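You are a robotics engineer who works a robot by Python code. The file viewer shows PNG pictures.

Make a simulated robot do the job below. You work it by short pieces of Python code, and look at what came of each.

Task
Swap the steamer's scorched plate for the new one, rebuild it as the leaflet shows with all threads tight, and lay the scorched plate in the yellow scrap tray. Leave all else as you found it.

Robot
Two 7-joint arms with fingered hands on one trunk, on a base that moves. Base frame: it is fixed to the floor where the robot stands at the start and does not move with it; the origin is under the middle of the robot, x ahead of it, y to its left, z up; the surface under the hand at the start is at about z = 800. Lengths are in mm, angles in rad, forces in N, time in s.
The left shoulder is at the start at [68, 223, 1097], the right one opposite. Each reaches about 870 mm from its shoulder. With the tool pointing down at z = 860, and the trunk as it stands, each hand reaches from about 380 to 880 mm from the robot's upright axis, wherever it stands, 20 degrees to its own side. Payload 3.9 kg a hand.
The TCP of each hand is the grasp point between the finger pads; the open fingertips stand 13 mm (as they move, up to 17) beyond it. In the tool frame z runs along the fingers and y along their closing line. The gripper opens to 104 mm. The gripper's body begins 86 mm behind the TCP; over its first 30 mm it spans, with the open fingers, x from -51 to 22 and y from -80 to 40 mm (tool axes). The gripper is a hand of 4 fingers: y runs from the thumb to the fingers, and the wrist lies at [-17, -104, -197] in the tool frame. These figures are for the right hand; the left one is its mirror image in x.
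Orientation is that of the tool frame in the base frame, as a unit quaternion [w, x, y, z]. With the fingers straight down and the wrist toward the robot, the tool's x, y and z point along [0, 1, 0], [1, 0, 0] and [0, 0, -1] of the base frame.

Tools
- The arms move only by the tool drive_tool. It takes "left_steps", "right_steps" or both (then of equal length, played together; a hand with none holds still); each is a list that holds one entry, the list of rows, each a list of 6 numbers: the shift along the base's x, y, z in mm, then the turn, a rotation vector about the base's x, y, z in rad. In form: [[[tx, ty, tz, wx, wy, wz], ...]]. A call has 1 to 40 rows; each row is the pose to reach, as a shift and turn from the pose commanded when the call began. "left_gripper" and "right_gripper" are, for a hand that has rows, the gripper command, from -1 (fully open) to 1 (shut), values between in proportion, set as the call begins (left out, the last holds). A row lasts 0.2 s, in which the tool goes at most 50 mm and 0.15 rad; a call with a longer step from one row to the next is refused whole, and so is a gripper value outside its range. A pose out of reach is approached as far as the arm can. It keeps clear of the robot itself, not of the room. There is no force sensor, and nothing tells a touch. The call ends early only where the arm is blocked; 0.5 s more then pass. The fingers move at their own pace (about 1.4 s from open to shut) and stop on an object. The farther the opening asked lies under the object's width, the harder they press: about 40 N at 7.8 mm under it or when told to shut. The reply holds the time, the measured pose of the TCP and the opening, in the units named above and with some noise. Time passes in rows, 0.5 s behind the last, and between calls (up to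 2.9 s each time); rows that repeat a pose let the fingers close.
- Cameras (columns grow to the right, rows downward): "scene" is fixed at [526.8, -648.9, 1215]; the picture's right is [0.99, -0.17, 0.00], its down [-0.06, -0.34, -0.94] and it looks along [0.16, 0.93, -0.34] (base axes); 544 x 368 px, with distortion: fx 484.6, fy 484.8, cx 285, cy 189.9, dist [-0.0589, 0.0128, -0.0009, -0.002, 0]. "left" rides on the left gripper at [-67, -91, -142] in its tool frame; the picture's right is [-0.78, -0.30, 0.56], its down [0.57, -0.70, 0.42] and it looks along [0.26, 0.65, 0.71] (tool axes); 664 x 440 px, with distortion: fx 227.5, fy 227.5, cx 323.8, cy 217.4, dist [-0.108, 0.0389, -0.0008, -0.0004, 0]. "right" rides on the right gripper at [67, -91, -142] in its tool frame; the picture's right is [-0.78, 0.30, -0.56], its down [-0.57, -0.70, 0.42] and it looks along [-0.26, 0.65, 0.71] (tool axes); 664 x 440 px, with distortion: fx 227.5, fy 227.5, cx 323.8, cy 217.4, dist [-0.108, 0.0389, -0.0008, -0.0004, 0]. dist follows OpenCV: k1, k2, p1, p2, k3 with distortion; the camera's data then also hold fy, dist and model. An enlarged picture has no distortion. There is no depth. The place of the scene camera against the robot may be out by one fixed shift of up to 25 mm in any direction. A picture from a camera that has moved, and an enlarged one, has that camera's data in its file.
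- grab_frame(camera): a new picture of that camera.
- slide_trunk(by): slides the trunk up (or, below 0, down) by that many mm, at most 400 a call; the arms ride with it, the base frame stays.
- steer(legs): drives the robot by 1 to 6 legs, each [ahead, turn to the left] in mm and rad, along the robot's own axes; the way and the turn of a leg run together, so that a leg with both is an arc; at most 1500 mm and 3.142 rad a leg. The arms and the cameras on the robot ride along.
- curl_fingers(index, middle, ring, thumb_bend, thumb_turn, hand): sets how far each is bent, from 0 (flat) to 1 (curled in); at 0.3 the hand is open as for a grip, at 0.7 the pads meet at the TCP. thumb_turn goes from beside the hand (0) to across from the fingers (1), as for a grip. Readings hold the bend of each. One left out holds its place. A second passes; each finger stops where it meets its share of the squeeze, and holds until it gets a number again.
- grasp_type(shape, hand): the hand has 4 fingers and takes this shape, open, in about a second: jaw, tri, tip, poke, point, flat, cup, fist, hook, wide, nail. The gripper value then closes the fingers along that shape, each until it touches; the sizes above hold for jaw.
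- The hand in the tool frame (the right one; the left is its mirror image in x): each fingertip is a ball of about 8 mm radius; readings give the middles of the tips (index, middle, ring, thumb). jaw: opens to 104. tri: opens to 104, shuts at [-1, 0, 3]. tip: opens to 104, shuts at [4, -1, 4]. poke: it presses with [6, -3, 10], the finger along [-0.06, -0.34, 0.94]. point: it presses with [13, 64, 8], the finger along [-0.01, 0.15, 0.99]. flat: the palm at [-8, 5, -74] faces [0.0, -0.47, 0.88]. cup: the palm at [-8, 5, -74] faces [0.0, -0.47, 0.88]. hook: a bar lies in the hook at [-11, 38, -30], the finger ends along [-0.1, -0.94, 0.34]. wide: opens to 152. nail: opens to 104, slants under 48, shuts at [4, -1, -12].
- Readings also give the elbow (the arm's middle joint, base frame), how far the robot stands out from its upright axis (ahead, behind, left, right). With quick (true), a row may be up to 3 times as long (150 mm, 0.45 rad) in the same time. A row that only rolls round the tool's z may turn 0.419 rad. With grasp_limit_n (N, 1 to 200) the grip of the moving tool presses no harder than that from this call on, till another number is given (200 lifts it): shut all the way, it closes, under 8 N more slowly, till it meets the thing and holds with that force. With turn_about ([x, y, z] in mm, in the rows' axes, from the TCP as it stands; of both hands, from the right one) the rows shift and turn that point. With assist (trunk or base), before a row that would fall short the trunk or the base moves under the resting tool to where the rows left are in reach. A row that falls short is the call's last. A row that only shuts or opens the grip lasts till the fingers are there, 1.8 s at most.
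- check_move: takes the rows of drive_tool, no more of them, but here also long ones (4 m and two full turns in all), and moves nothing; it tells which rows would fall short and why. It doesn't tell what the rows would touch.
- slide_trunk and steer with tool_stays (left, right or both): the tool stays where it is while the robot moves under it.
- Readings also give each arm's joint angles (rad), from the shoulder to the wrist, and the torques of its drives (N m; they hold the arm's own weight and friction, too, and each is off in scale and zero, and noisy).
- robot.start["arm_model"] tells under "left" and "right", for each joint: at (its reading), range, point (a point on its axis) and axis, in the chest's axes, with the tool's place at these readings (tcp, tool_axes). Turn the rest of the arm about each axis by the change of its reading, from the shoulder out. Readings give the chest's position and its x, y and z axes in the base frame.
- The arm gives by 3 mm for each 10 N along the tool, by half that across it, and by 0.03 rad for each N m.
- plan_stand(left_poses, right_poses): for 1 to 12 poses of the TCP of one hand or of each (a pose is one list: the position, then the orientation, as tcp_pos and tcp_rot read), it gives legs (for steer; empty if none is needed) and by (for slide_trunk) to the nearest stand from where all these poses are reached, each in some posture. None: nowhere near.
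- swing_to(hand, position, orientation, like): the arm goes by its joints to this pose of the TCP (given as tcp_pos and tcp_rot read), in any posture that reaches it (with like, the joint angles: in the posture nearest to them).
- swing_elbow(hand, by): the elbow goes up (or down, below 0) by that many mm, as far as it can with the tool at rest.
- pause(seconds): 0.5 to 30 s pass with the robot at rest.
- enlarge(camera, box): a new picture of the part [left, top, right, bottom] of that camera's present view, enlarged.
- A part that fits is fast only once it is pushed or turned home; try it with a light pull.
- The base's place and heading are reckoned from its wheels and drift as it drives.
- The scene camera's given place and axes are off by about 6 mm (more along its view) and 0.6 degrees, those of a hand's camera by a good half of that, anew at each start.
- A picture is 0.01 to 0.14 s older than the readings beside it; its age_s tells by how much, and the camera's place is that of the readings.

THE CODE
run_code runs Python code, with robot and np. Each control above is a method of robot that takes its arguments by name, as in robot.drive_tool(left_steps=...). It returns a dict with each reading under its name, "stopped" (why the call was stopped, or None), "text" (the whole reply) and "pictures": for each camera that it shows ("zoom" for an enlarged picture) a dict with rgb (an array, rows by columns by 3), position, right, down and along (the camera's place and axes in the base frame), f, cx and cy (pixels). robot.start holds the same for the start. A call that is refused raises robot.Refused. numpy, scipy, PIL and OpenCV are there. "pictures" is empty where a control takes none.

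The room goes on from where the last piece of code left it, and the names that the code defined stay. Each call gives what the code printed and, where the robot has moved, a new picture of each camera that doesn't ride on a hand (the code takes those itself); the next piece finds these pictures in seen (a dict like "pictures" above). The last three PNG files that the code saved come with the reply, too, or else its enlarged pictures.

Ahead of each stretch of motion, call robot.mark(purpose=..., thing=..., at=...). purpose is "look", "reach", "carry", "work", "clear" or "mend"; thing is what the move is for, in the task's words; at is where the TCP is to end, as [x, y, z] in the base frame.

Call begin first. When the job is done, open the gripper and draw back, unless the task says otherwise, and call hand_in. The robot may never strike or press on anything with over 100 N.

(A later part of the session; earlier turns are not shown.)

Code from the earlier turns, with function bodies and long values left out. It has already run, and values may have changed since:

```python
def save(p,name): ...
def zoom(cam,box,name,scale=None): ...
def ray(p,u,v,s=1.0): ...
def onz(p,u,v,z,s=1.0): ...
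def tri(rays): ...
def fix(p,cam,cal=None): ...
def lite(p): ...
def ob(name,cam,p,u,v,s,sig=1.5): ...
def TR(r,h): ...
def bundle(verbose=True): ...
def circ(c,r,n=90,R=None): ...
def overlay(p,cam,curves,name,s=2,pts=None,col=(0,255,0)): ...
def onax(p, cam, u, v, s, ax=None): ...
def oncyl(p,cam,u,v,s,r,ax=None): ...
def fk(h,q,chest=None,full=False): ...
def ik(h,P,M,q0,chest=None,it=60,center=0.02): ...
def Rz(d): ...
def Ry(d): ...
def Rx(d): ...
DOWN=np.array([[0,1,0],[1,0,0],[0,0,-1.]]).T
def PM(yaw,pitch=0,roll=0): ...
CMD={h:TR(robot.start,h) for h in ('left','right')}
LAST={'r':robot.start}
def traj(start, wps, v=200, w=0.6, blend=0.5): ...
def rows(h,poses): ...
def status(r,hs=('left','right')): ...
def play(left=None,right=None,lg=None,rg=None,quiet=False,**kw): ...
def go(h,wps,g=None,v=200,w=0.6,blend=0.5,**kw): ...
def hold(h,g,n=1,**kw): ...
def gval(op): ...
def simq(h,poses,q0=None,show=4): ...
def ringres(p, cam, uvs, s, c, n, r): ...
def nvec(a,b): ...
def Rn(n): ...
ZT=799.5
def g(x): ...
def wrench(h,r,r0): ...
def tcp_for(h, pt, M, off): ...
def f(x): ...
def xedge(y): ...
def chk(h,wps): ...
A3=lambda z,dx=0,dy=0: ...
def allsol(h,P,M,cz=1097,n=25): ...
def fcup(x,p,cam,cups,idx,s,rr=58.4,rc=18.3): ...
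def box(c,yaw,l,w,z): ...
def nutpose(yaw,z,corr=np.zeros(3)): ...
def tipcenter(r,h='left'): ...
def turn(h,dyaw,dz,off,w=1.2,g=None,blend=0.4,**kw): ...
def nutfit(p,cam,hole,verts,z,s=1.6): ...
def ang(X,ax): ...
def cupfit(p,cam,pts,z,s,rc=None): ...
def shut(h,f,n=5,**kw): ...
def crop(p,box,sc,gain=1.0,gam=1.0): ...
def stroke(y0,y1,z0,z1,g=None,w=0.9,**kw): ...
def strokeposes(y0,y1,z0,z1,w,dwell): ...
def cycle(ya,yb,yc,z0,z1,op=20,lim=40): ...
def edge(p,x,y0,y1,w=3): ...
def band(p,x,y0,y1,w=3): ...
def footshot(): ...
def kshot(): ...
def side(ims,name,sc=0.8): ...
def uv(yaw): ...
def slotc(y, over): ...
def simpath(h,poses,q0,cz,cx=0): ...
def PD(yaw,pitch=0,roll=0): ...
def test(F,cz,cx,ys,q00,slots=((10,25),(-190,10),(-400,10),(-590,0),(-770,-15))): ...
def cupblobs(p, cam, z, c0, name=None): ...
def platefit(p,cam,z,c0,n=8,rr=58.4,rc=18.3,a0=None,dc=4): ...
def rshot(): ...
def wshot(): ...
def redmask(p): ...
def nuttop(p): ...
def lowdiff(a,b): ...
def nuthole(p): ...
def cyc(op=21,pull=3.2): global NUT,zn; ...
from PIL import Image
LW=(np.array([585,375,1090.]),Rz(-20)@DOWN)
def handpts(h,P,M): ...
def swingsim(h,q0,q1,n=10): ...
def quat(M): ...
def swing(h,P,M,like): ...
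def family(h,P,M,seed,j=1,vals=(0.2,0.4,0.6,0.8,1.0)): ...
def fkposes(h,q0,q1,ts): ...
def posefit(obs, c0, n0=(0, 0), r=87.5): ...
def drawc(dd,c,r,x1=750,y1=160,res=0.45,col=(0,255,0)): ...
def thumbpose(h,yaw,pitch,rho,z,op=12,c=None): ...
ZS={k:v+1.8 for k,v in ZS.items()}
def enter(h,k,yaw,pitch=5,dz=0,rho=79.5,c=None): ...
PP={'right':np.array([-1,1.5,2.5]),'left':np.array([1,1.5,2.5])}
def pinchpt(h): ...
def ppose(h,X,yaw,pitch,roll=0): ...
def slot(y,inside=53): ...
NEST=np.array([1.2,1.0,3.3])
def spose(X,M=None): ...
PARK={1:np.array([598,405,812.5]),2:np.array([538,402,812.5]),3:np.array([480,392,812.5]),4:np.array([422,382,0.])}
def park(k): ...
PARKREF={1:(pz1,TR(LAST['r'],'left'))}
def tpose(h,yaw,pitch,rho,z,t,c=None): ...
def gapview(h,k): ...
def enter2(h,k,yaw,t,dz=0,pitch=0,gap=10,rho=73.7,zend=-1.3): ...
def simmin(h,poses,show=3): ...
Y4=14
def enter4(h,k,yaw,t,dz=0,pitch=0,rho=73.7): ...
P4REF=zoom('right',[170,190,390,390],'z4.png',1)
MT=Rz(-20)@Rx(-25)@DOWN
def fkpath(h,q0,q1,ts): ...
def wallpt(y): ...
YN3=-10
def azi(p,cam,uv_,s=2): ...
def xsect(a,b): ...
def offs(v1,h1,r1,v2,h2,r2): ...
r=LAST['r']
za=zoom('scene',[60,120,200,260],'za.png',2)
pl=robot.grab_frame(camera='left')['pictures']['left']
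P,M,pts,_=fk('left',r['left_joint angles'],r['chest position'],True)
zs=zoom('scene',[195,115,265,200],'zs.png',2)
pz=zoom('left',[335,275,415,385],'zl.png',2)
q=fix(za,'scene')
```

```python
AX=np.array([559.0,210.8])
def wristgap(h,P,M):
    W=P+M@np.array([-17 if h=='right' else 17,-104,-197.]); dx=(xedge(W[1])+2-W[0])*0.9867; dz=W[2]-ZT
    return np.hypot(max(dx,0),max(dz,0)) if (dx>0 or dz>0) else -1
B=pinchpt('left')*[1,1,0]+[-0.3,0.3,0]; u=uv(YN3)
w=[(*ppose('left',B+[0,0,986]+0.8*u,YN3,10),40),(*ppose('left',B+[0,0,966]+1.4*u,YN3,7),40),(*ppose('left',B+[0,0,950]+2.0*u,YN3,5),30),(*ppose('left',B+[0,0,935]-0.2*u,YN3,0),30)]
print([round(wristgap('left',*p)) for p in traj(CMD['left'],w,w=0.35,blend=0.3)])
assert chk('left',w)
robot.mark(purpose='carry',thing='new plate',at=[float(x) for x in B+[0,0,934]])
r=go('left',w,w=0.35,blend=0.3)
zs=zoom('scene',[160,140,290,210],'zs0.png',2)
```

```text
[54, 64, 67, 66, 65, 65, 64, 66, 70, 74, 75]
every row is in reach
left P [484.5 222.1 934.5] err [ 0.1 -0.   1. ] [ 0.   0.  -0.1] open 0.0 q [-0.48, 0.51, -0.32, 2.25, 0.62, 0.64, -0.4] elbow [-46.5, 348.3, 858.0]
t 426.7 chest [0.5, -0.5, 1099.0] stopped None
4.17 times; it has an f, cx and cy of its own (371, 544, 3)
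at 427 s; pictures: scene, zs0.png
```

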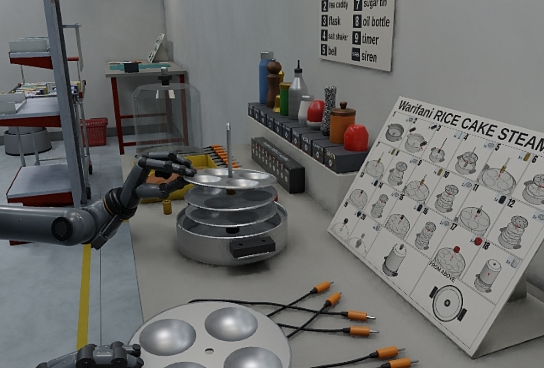

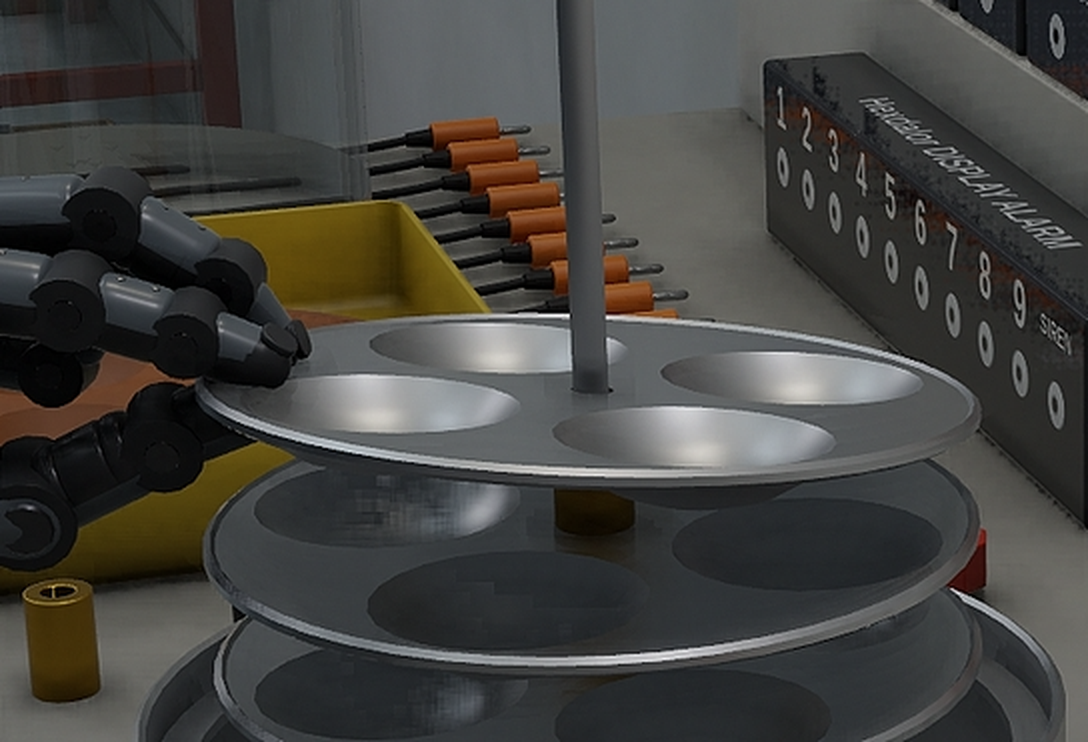

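```python
robot.mark(purpose='clear',thing='new plate',at=[520,390,1020])
hold('left',gval(10),2,quiet=True)
P=CMD['left'][0]; M0=PD(YN3,0)
w=[(P-9*u+[0,0,-3.5],M0,30),(P-30*u+[0,0,-4.5],M0,50)]
go('left',w,blend=0.15)
zs=zoom('scene',[160,140,290,210],'zs0.png',2)
ps2=robot.enlarge(camera='scene',box=[172,150,287,210])['pictures']['zoom']
print(platefit(ps2,'scene',ZS[3]+1,AX,n=4,rr=50.3,rc=30,a0=20,dc=3))
SBL=(np.array([530,400,1020.]),PD(-6,-4))
w=[(np.array([452,300,975.]),PD(-8,0)),SBL]
qb=simq('left',traj(CMD['left'],w),show=0)[-1]; print(qb.round(2))
TD=spose(PARK[4]+[55,10,150]); qd,_,_=ik('left',*TD,[-0.06,1.12,0.33,2.09,1.12,-1.2,0.2]); print(qd.round(2)); swingsim('left',qb,qd,8)
```

```text
left P [453.4 226.6 927.5] err [-1.5 -0.7 -1.5] [0.  0.1 0. ] open 11.3 q [-0.58, 0.54, -0.33, 2.3, 0.59, 0.7, -0.38] elbow [-73.9, 354.4, 876.3]
t 429.5 chest [0.6, -0.4, 1099.0] stopped None
4.17 times; it has an f, cx and cy of its own (371, 544, 3)
(array([560.32, 209.94,  20.22]), np.float64(4.01839328853016))
[-0.39  0.62  0.19  2.17  0.67  0.36  0.01]
[-0.17  1.29  0.47  2.21  1.44 -1.34  0.13]
0.0 [ 529.  400. 1018.] lo [325. 332. 882.] hi [ 542.  465. 1097.] elb [-15. 392. 875.]
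0.1 [ 551.  401. 1006.] lo [328. 341. 909.] hi [ 571.  472. 1093.] elb [ -4. 412. 889.]
0.2 [565. 399. 993.] lo [330. 348. 939.] hi [ 597.  476. 1085.] elb [  8. 431. 904.]
0.4 [571. 395. 982.] lo [333. 352. 932.] hi [ 613.  477. 1076.] elb [ 19. 449. 921.]
0.5 [568. 391. 972.] lo [335. 355. 930.] hi [ 619.  476. 1065.] elb [ 30. 464. 940.]
0.6 [557. 387. 965.] lo [337. 355. 931.] hi [ 615.  474. 1072.] elb [ 41. 478. 960.]
0.8 [537. 385. 962.] lo [340. 347. 938.] hi [ 601.  470. 1104.] elb [ 51. 489. 982.]
0.9 [511. 384. 963.] lo [342. 341. 950.] hi [ 586.  465. 1135.] elb [  60.  498. 1005.]
1.0 [479. 387. 970.] lo [344. 338. 957.] hi [ 567.  459. 1167.] elb [  68.  505. 1029.]
at 430 s; pictures: scene, zs0.png
```

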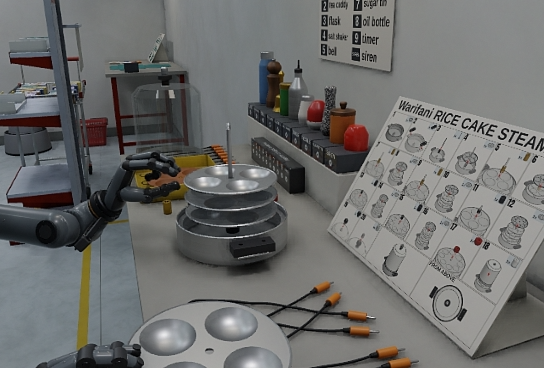

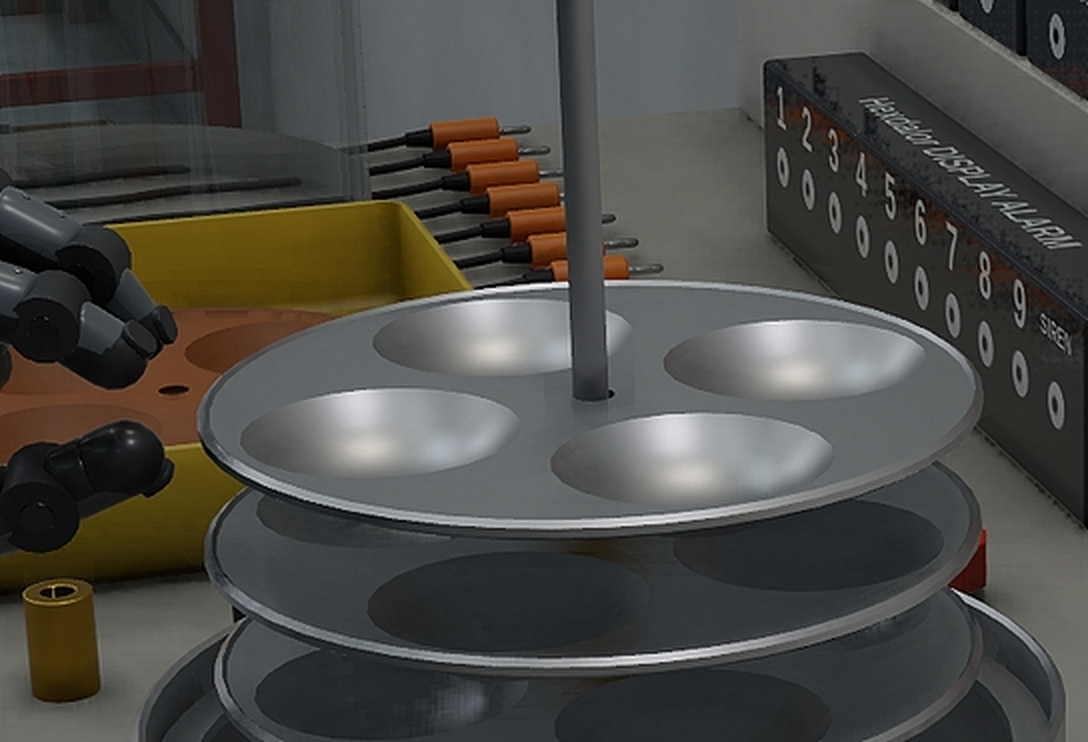

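```python
robot.mark(purpose='reach',thing='brass spacer',at=[float(x) for x in PARK[4]])
assert chk('left',w)
print([round(wristgap('left',*p)) for p in traj(CMD['left'],w)])
go('left',w,g=gval(28),v=200)
try:
    swing('left',*TD,qd)
except robot.Refused as e: print(e)
```

```text
every row is in reach
[101, 103, 108, 110, 111, 113, 121, 128, 131]
left P [ 530.2  399.7 1019.3] err [ 0.2 -0.3 -0.7] [-0.  -0.2 -0.3] open 28.2 q [-0.41, 0.7, 0.18, 2.19, 0.86, 0.39, -0.12] elbow [-19.0, 411.4, 891.9]
t 431.8 chest [0.7, -0.3, 1098.6] stopped None
left P [478.1 387.4 971. ] err [-0.5  0.2  1.1] [0.2 0.1 0. ] open 28.3 q [-0.15, 1.28, 0.46, 2.21, 1.42, -1.35, 0.14] elbow [70.8, 505.6, 1025.4]
t 434.4 chest [0.7, -0.3, 1099.1] stopped None
clock: 434.4
at 434 s; pictures: scene
```

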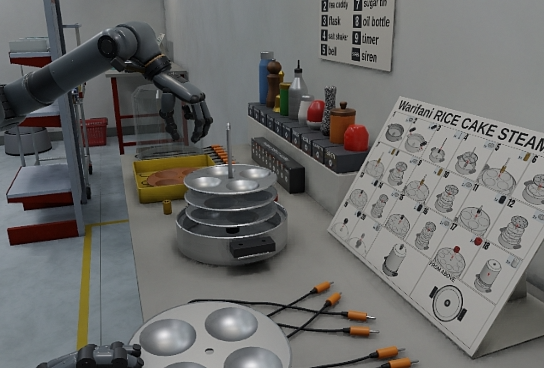

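```python
def fetch(k,via=()):
    X=PARK[k]
    w=list(via)+[spose(X+[0,0,55]),(*spose(X),70)]
    assert chk('left',w)
    r=go('left',w,g=gval(28),v=220,blend=0.4)
    p=zoom('left',[280,200,400,310],'zl1.png',1)
    Image.fromarray(np.concatenate([PARKREF[k][0]['rgb'],p['rgb']],1)).save('zl1.png'); print('then',PARKREF[k][1][0])
fetch(4)
```

```text
every row is in reach
left P [424.5 378.2 820.1] err [0.9 1.  0.2] [0.3 0.  0. ] open 28.3 q [-0.48, 1.0, 0.32, 2.35, 1.08, -1.12, 0.03] elbow [-13.9, 469.5, 962.7]
t 436.5 chest [0.7, -0.3, 1099.0] stopped None
3.89 times; it has an f, cx and cy of its own (441, 664, 3)
then [425.9 377.  819.9]
at 437 s; pictures: scene, zl1.png
```

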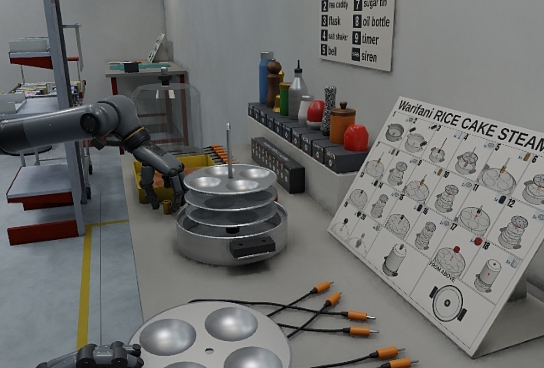

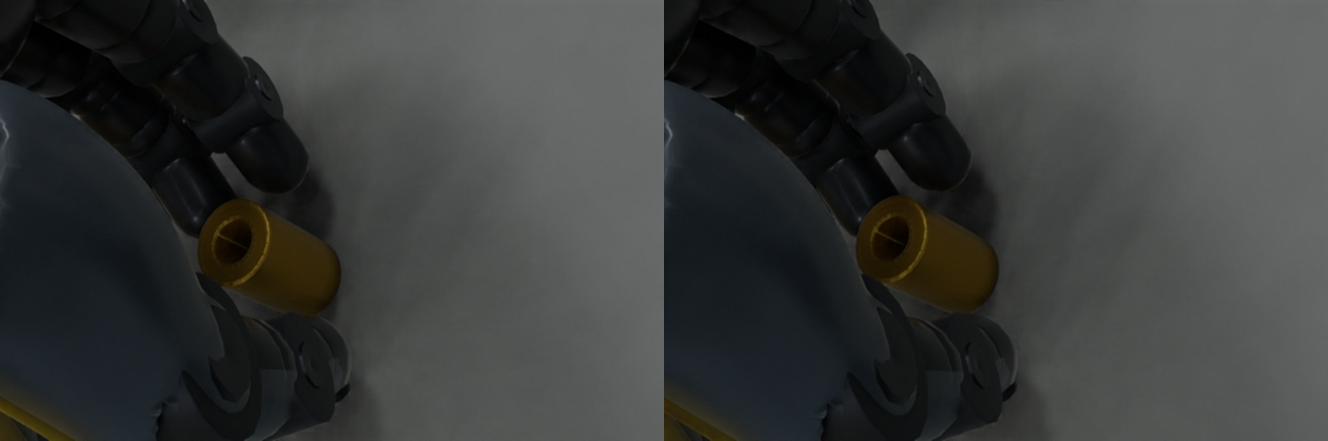

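```python
def torod(k,zbot,name):
    # zbot: how far the part's bottom hangs under the pinch
    X=PARK[k]; r=hold('left',gval(9),3,quiet=True); print(r['left_opening'],r['left_fingertips'])
    robot.mark(purpose='carry',thing=name,at=[*map(float,AX),1040.])
    top=A3(1032+zbot+7)+[0.2,-0.6,0]
    w=[(*spose(X+[0,0,35]),90),spose(X+[0.3*(AX[0]-X[0]),-5,200]),spose(top+[0,45,22]),spose(top+[0,0,14]),(*spose(top),50)]
    assert chk('left',w)
    r=go('left',w,v=220); print(r['left_fingertips'])
    return look_spacer()
def look_spacer():
    zs=zoom('scene',[200,95,260,140],'zs.png',2); pz=zoom('left',[290,215,370,285],'zl.png',2); return zs,pz
zs,pz=torod(4,17,'brass spacer')
```

```text
9.7 [[-7.9, 12.1, 4.1], [11.1, 10.2, 4.4], [29.3, -6.4, -62.3], [0.2, -13.9, 3.4]]
every row is in reach
left P [ 558.5  209.  1058.3] err [ 0.7 -0.4 -1. ] [0.2 0.1 0. ] open 10.9 q [0.9, 1.3, -0.43, 2.13, 1.36, -1.44, 0.61] elbow [230.3, 471.3, 1099.5]
t 442.0 chest [0.6, -1.0, 1100.2] stopped None
[[-7.9, 12.1, 4.1], [11.9, 11.9, 3.6], [30.5, -6.2, -61.8], [0.1, -14.5, 2.8]]
8.21 times; it has an f, cx and cy of its own (371, 544, 3)
6.20 times; it has an f, cx and cy of its own (441, 664, 3)
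at 442 s; pictures: scene, zs.png, zl.png
```

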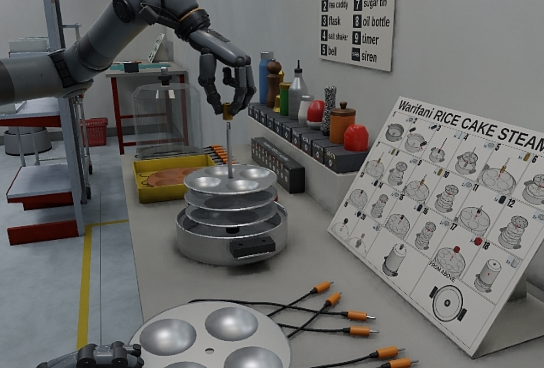

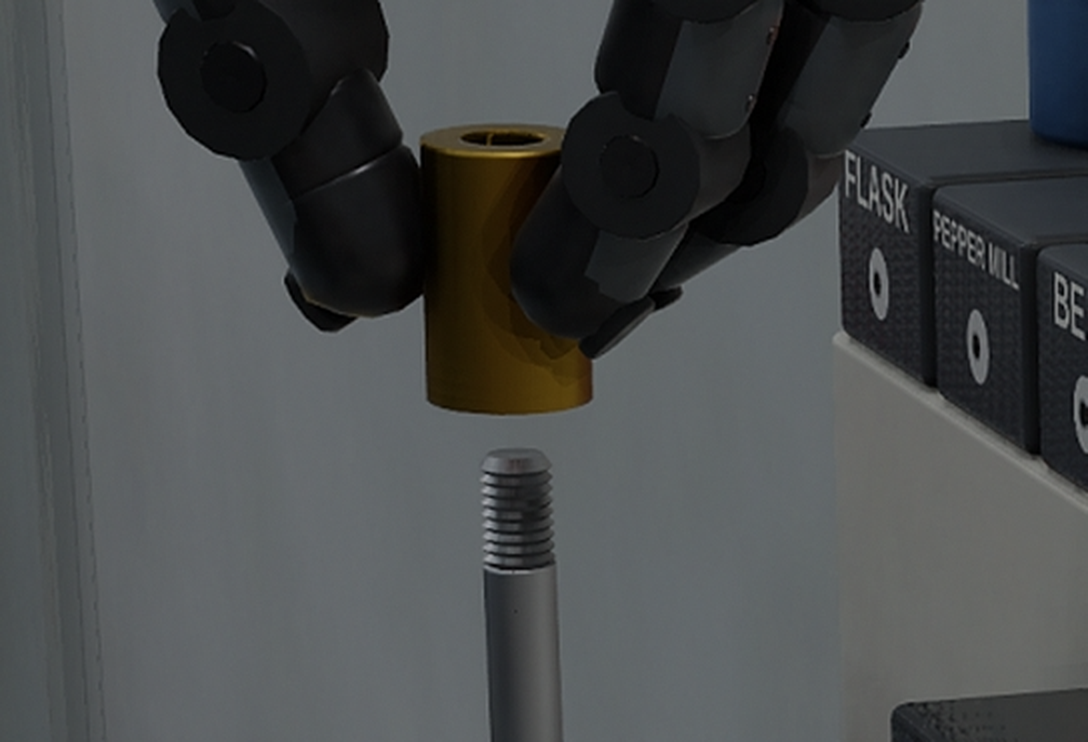

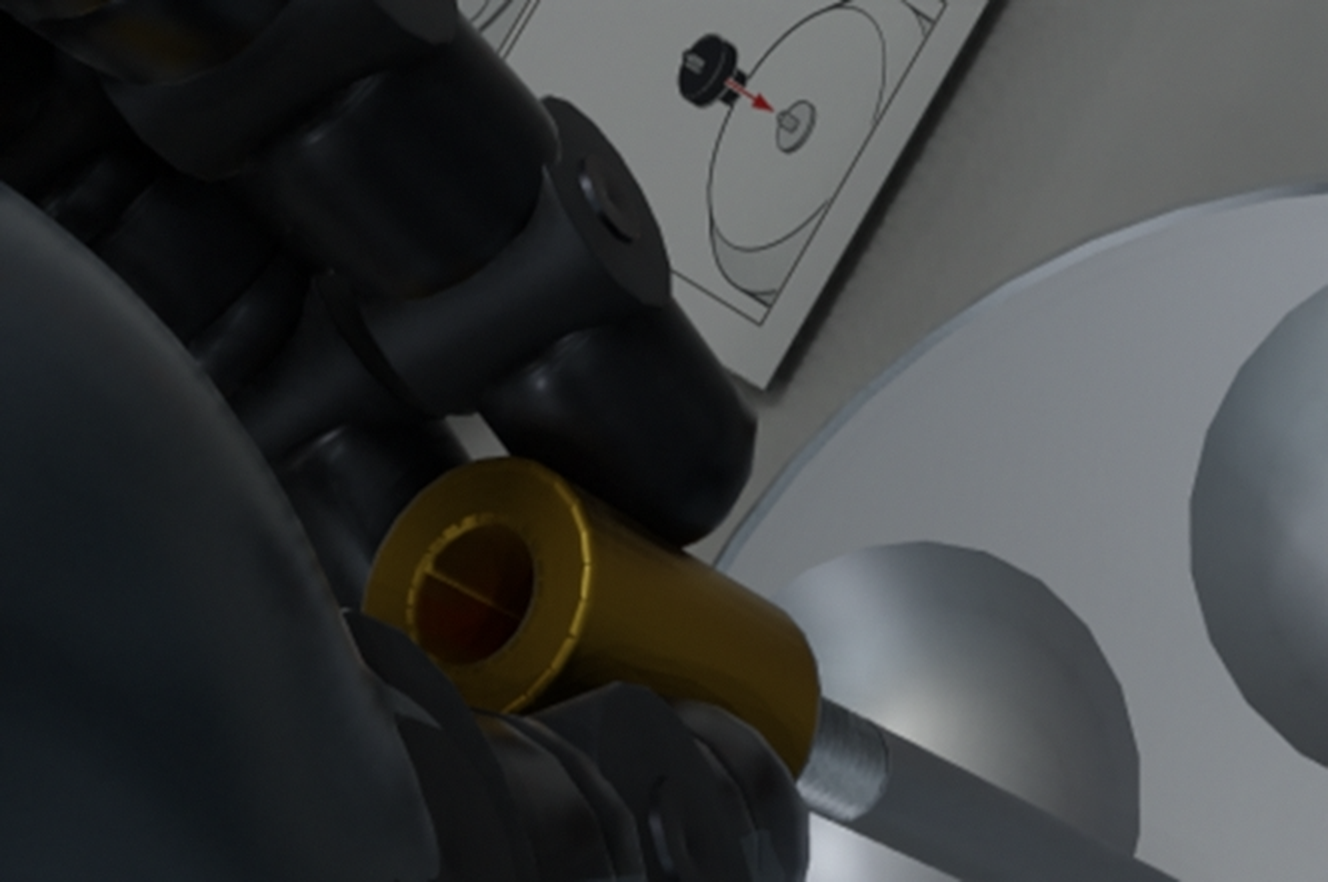

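```python
def azi_edge(p,cam,uv_,r,sign,s=2):
    o,t=azi(p,cam,uv_,s); D=np.linalg.norm(AX-o); return o,t+sign*np.arcsin(r/D)
for uv_ in [(830,702),(1000,795),(1170,877),(820,812),(960,880),(475,589),(600,503),(770,600)]: print(uv_,np.degrees(azi(pz,'left',uv_)[1]).round(2))
rod=xsect(azi(zs,'scene',(520,570)),(azi(pz,'left',(830,702))[0],(azi(pz,'left',(915,749))[1]+azi(pz,'left',(890,846))[1])/2))
top=xsect(azi(zs,'scene',(502,139)),azi(pz,'left',(475,589)))
for sg in (1,-1): print(sg,xsect(azi(zs,'scene',(510,400)),azi_edge(pz,'left',(770,600),8.85,sg)),xsect(azi(zs,'scene',(504,200)),azi_edge(pz,'left',(600,503),8.85,sg)))
print('rod',rod,'top',top)
```

```text
(830, 702) 16.23
(1000, 795) 16.44
(1170, 877) 16.27
(820, 812) 19.9
(960, 880) 20.05
(475, 589) 18.08
(600, 503) 13.96
(770, 600) 14.07
1 [559.23 211.71] [559.45 211.55]
-1 [558.1  193.54] [558.31 193.36]
rod [559.52 211.09] top [559.46 210.89]
at 442 s; pictures: none, as the robot has not moved
```

```python
def nestpt(): P,M=CMD['left']; return P+M@NEST
N=nestpt()+[0.3,-0.3,0]
r=go('left',[(*spose([N[0],N[1],1036]),25)],blend=0.2)
zs=zoom('scene',[195,100,265,155],'zs.png',1); pz=zoom('left',[280,200,400,310],'zl.png',1)
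```

```text
left P [ 558.7  208.3 1040.3] err [ 0.6 -0.8  1. ] [0.3 0.  0. ] open 10.0 q [0.86, 1.31, -0.44, 2.15, 1.32, -1.4, 0.62] elbow [229.1, 474.6, 1093.4]
t 443.5 chest [0.5, -1.0, 1100.2] stopped None
6.72 times; it has an f, cx and cy of its own (371, 544, 3)
3.89 times; it has an f, cx and cy of its own (441, 664, 3)
at 444 s; pictures: scene, zs.png, zl.png
```

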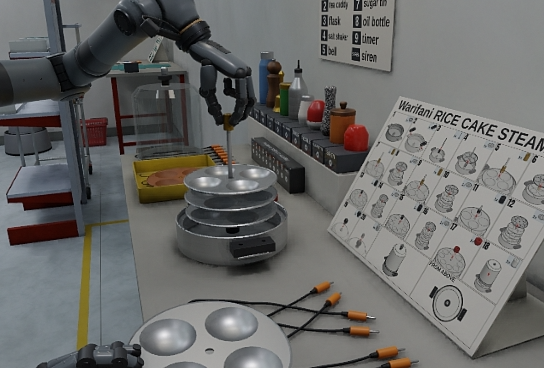

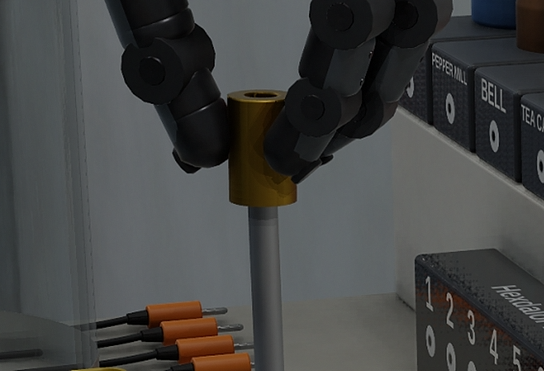

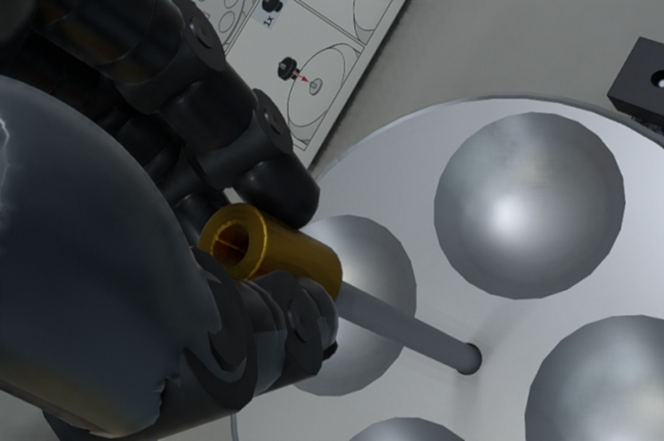

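```python
B=np.array([N[0],N[1],0]); Bt=B+[0.1,-0.4,0]
robot.mark(purpose='carry',thing='brass spacer',at=[*map(float,AX),951.])
w=[(*spose(B+[0,0,1015]),50),(*spose(Bt+[0,0,983],MT),50),(*spose(Bt+[0,0,949],MT),45)]
assert chk('left',w)
go('left',w,w=0.45,blend=0.3)
robot.mark(purpose='clear',thing='brass spacer',at=[585,375,1090])
hold('left',gval(28),2,quiet=True)
zs=zoom('scene',[185,105,285,190],'zs0.png',1)
w=[(*spose(Bt+[0,0,1000],MT),90),(*spose(B+[0,0,1052],Rz(-20)@Rx(-12)@DOWN),110),spose(B+[6,50,1085]),LW]
assert chk('left',w)
go('left',w,v=200)
zs=zoom('scene',[175,110,290,200],'zs.png',2)
pz=zoom('right',[170,190,390,390],'z4.png',1)
Image.fromarray(np.concatenate([P4REF['rgb'],pz['rgb']],1)).save('z4.png')
```

```text
every row is in reach
left P [559.3 210.3 953.3] err [0.5 0.2 0.8] [ 0. -0. -0.] open 10.0 q [0.49, 1.25, -0.28, 2.05, 1.54, -1.11, 0.5] elbow [185.3, 483.9, 1036.4]
t 446.4 chest [0.5, -1.1, 1100.2] stopped None
4.36 times; it has an f, cx and cy of its own (371, 544, 3)
every row is in reach
left P [ 584.2  376.3 1090.3] err [-0.8  1.3  0.3] [0.2 0.1 0. ] open 26.0 q [0.76, 1.45, -0.22, 1.78, 1.57, -1.42, 0.15] elbow [190.0, 493.9, 1119.4]
t 451.1 chest [0.1, -1.2, 1103.8] stopped None
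4.12 times; it has an f, cx and cy of its own (371, 544, 3)
2.05 times; it has an f, cx and cy of its own (441, 664, 3)
at 451 s; pictures: scene, zs0.png, zs.png, z4.png
```

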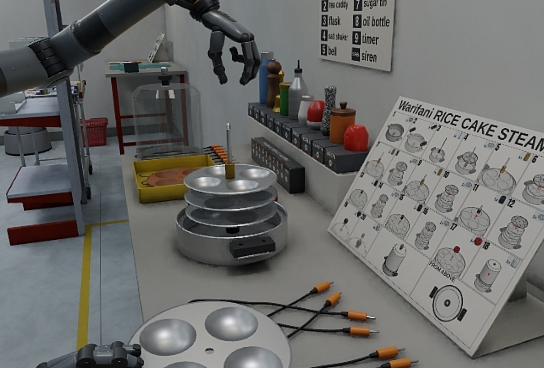

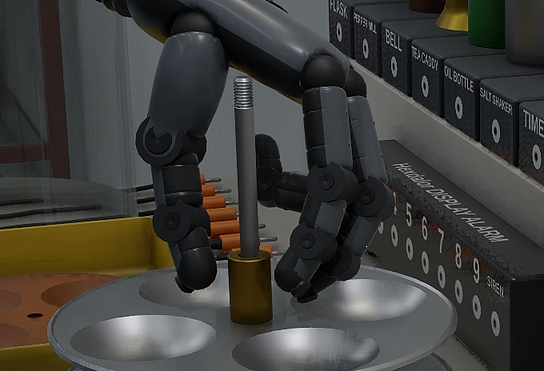

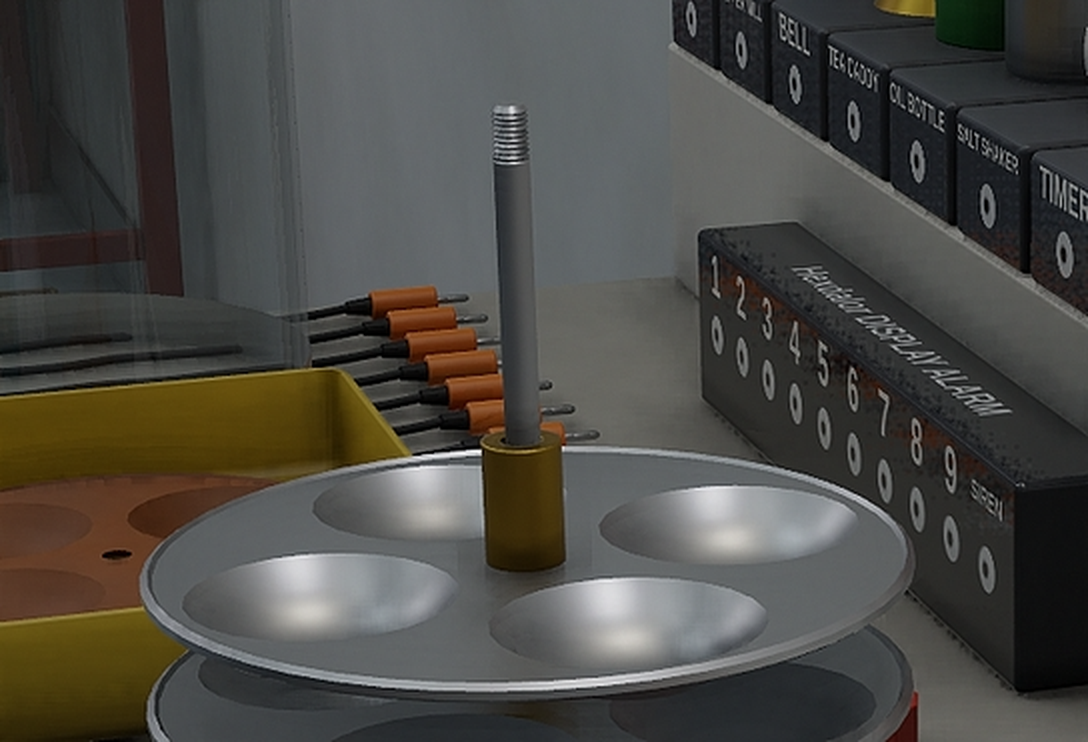

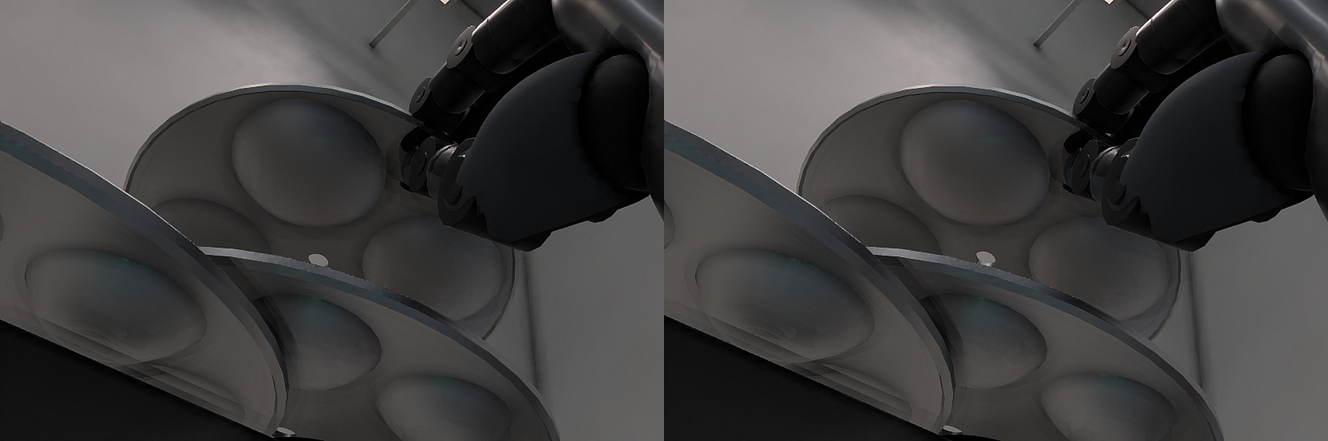

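```python
RODL=zoom('left',[420,120,560,260],'zl0.png',2)
PT=24; XN=A3(1052)-74.0*uv(Y4)
robot.mark(purpose='carry',thing='fourth plate',at=[*map(float,XN[:2]),964.])
w=[ppose('right',[445,-150,970],10,22),ppose('right',[472,60,1070],13,PT),ppose('right',XN+[0,0,18],Y4,PT),(*ppose('right',XN,Y4,PT),50)]
print([round(wristgap('right',*p)) for p in traj(CMD['right'],w)])
assert chk('right',w)
r=go('right',w,v=200); print(r['right_fingertips'])
pz=zoom('right',[235,280,315,360],'zl.png',2)
zs=zoom('scene',[195,95,260,140],'zs.png',2)
pl=zoom('left',[440,110,540,180],'zl2.png',1)
```

```text
2.91 times; it has an f, cx and cy of its own (441, 664, 3)
[164, 157, 147, 136, 126, 117, 111, 107, 108, 109, 109, 105, 100, 94, 87, 82, 80]
every row is in reach
right P [ 485.2  193.1 1049.8] err [-0.1 -0.4  0.2] [ 0.2 -0.1 -0.2] open 0.0 q [0.52, -0.0, -1.15, 1.62, 0.97, 1.18, -1.28] elbow [223.6, -180.8, 855.5]
t 454.9 chest [0.2, -0.9, 1104.1] stopped None
[[7.2, 7.6, 4.6], [-11.5, 5.5, 3.7], [-29.5, -3.2, -64.7], [0.1, -4.6, 1.7]]
5.05 times; it has an f, cx and cy of its own (441, 664, 3)
8.21 times; it has an f, cx and cy of its own (371, 544, 3)
5.69 times; it has an f, cx and cy of its own (441, 664, 3)
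at 455 s; pictures: scene, zl.png, zs.png, zl2.png
```

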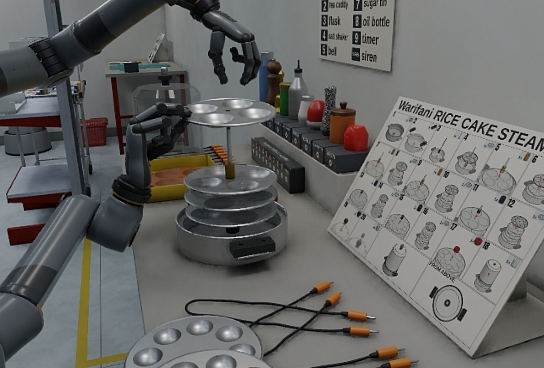

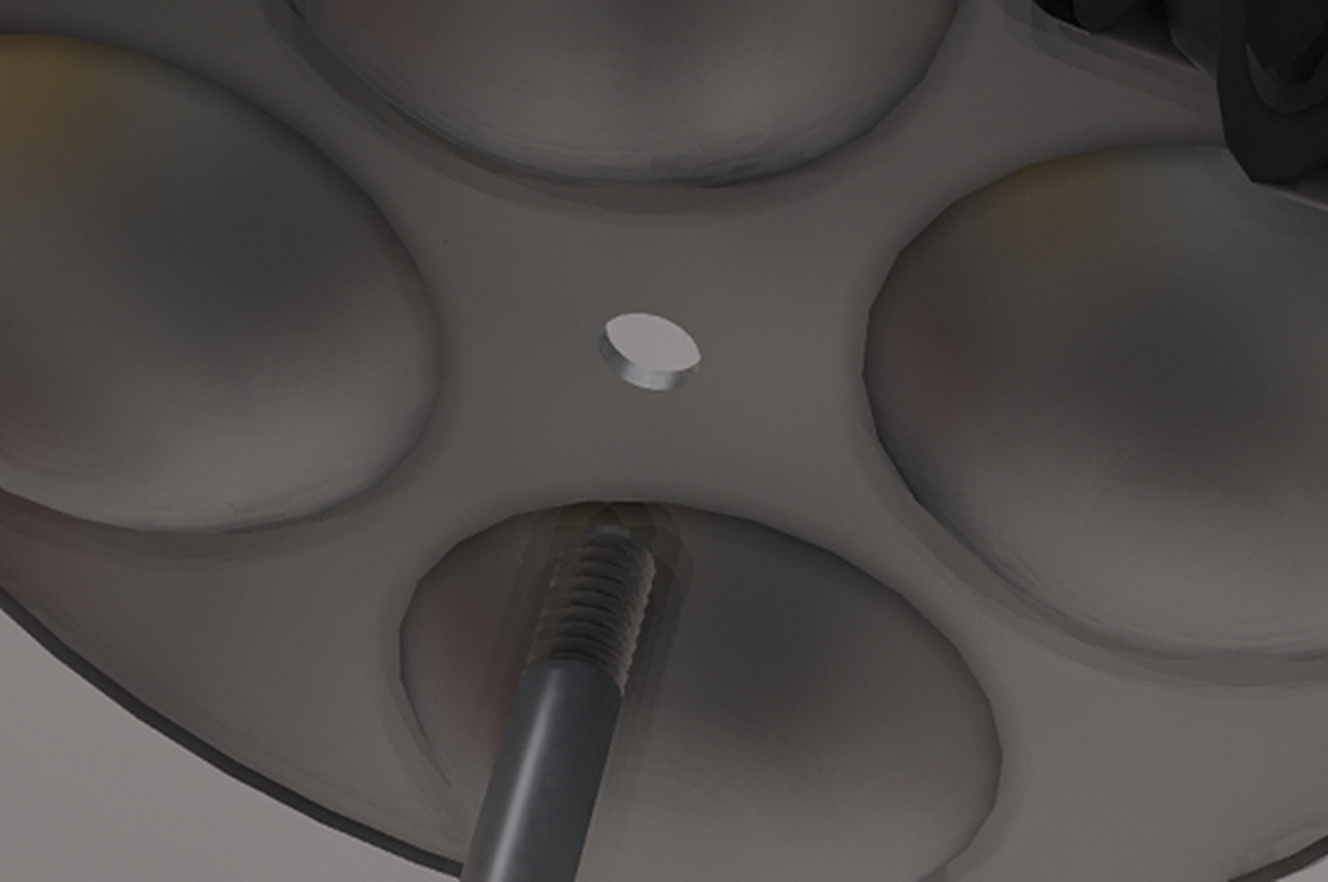

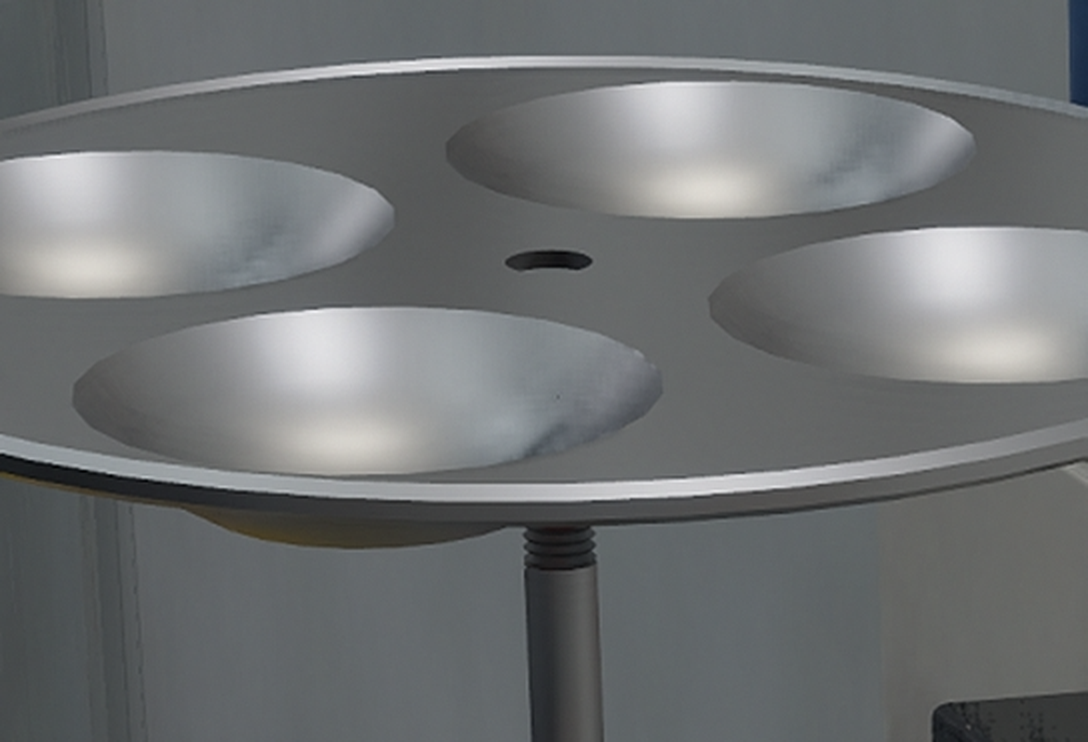

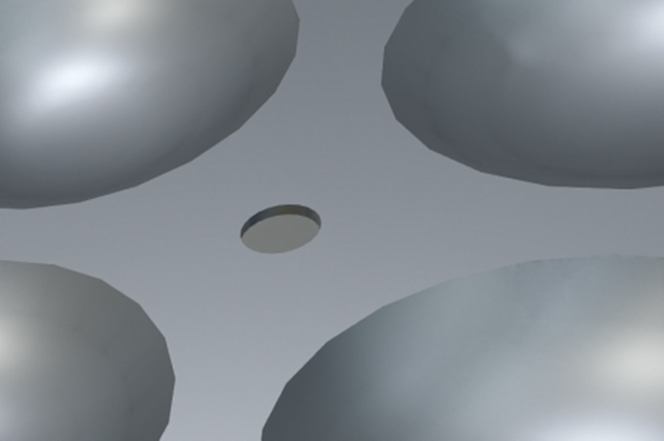

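```python
print(offs((zs,'scene'),(549,261),[(561,570),(567,738)],(pz,'right'),(650,351),[(612,560),(572,675),(518,878)]))
print(CMD['right'],pinchpt('right'),XN,Y4,PT,PP)
Image.fromarray(zs['rgb']).resize((zs['rgb'].shape[1]*2,zs['rgb'].shape[0]*2),Image.LANCZOS).save('zs.png')
Image.fromarray(pz['rgb']).resize((pz['rgb'].shape[1]*2,pz['rgb'].shape[0]*2),Image.LANCZOS).save('zr.png')
```

```text
hole [559.84 215.23] rod [[559.67, 213.47], [559.71, 214.03], [559.69, 213.77], [559.58, 213.48], [559.62, 214.04], [559.6, 213.78]]
[-0.17 -1.76]
(array([ 485.33,  193.46, 1049.61]), array([[-0.24, -0.39,  0.89],
       [ 0.97, -0.1 ,  0.22],
       [ 0.  ,  0.91,  0.41]])) [ 487.2  192.9 1052. ] [ 487.2  192.9 1052. ] 14 24 {'right': array([-1. ,  1.5,  2.5]), 'left': array([1. , 1.5, 2.5])}
at 455 s; pictures: zs.png, zr.png
```

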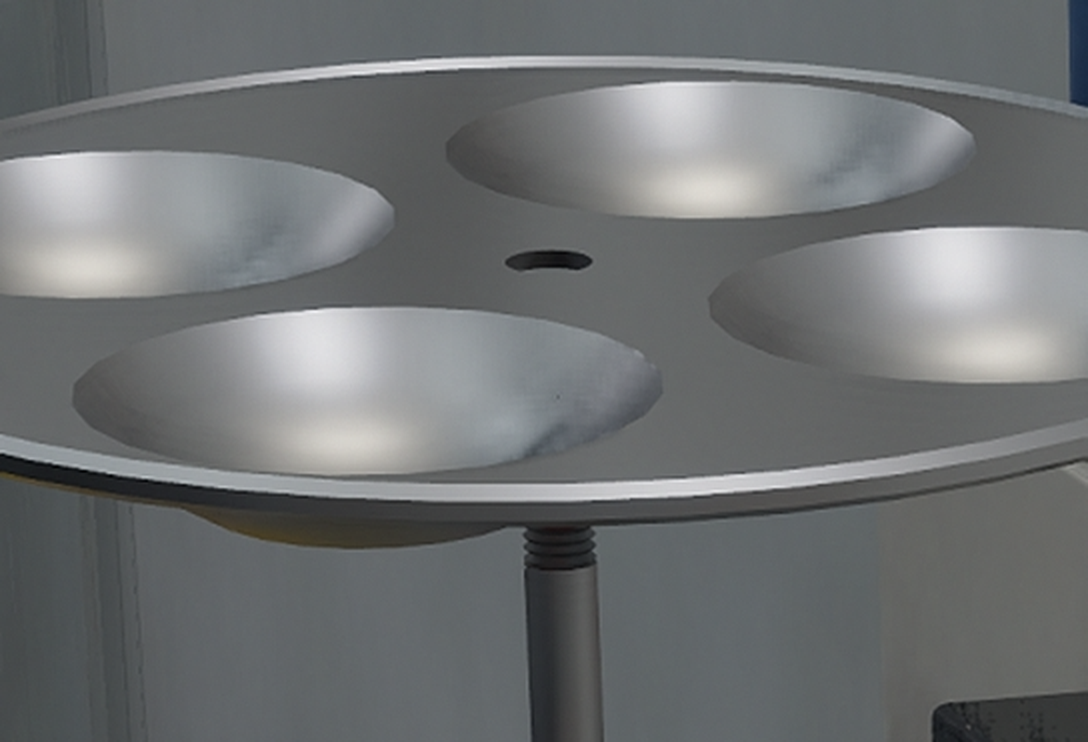

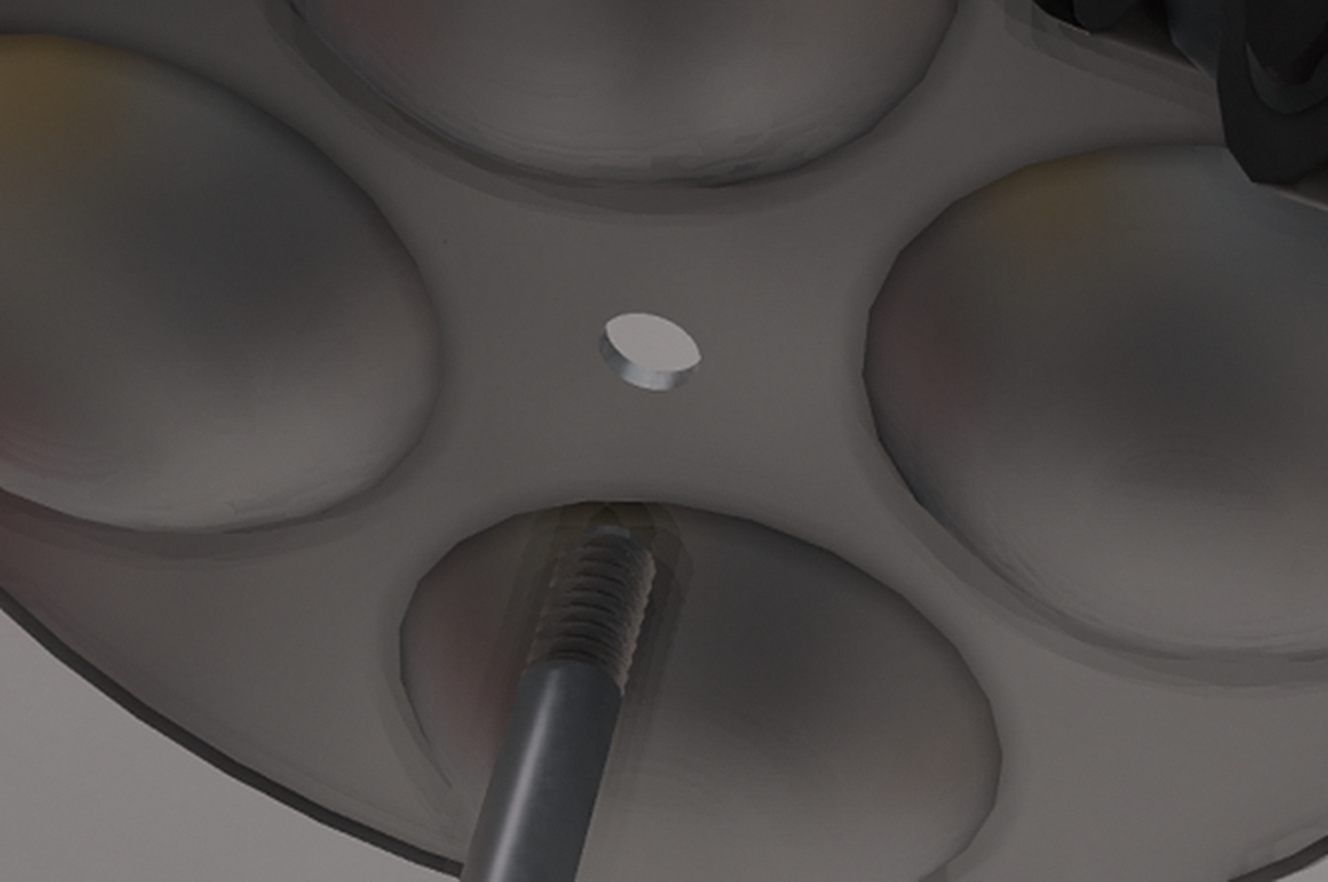

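```python
print(onax(zs,'scene',549,261,2))
robot.mark(purpose='carry',thing='fourth plate',at=[487.,191.,965.])
XN=XN+np.array([-0.15,-1.6,0])
w=[(*ppose('right',XN+[0,0,-8],Y4,PT),40),(*ppose('right',XN+[0,0,-28],Y4,PT),25)]
r=go('right',w,blend=0.3)
zs=zoom('scene',[190,85,290,160],'zs.png',2); pz=zoom('right',[235,280,315,360],'zr.png',1.5)
```

```text
[   0.56 1053.12]
right P [ 486.   192.8 1020. ] err [ 0.8  0.9 -1.6] [ 0.2 -0.1 -0.2] open 0.0 q [0.52, 0.0, -1.19, 1.56, 0.96, 1.25, -1.24] elbow [224.1, -184.6, 856.3]
t 456.7 chest [0.2, -0.9, 1103.5] stopped None
4.93 times; it has an f, cx and cy of its own (371, 544, 3)
5.05 times; it has an f, cx and cy of its own (441, 664, 3)
at 457 s; pictures: scene, zs.png, zr.png
```

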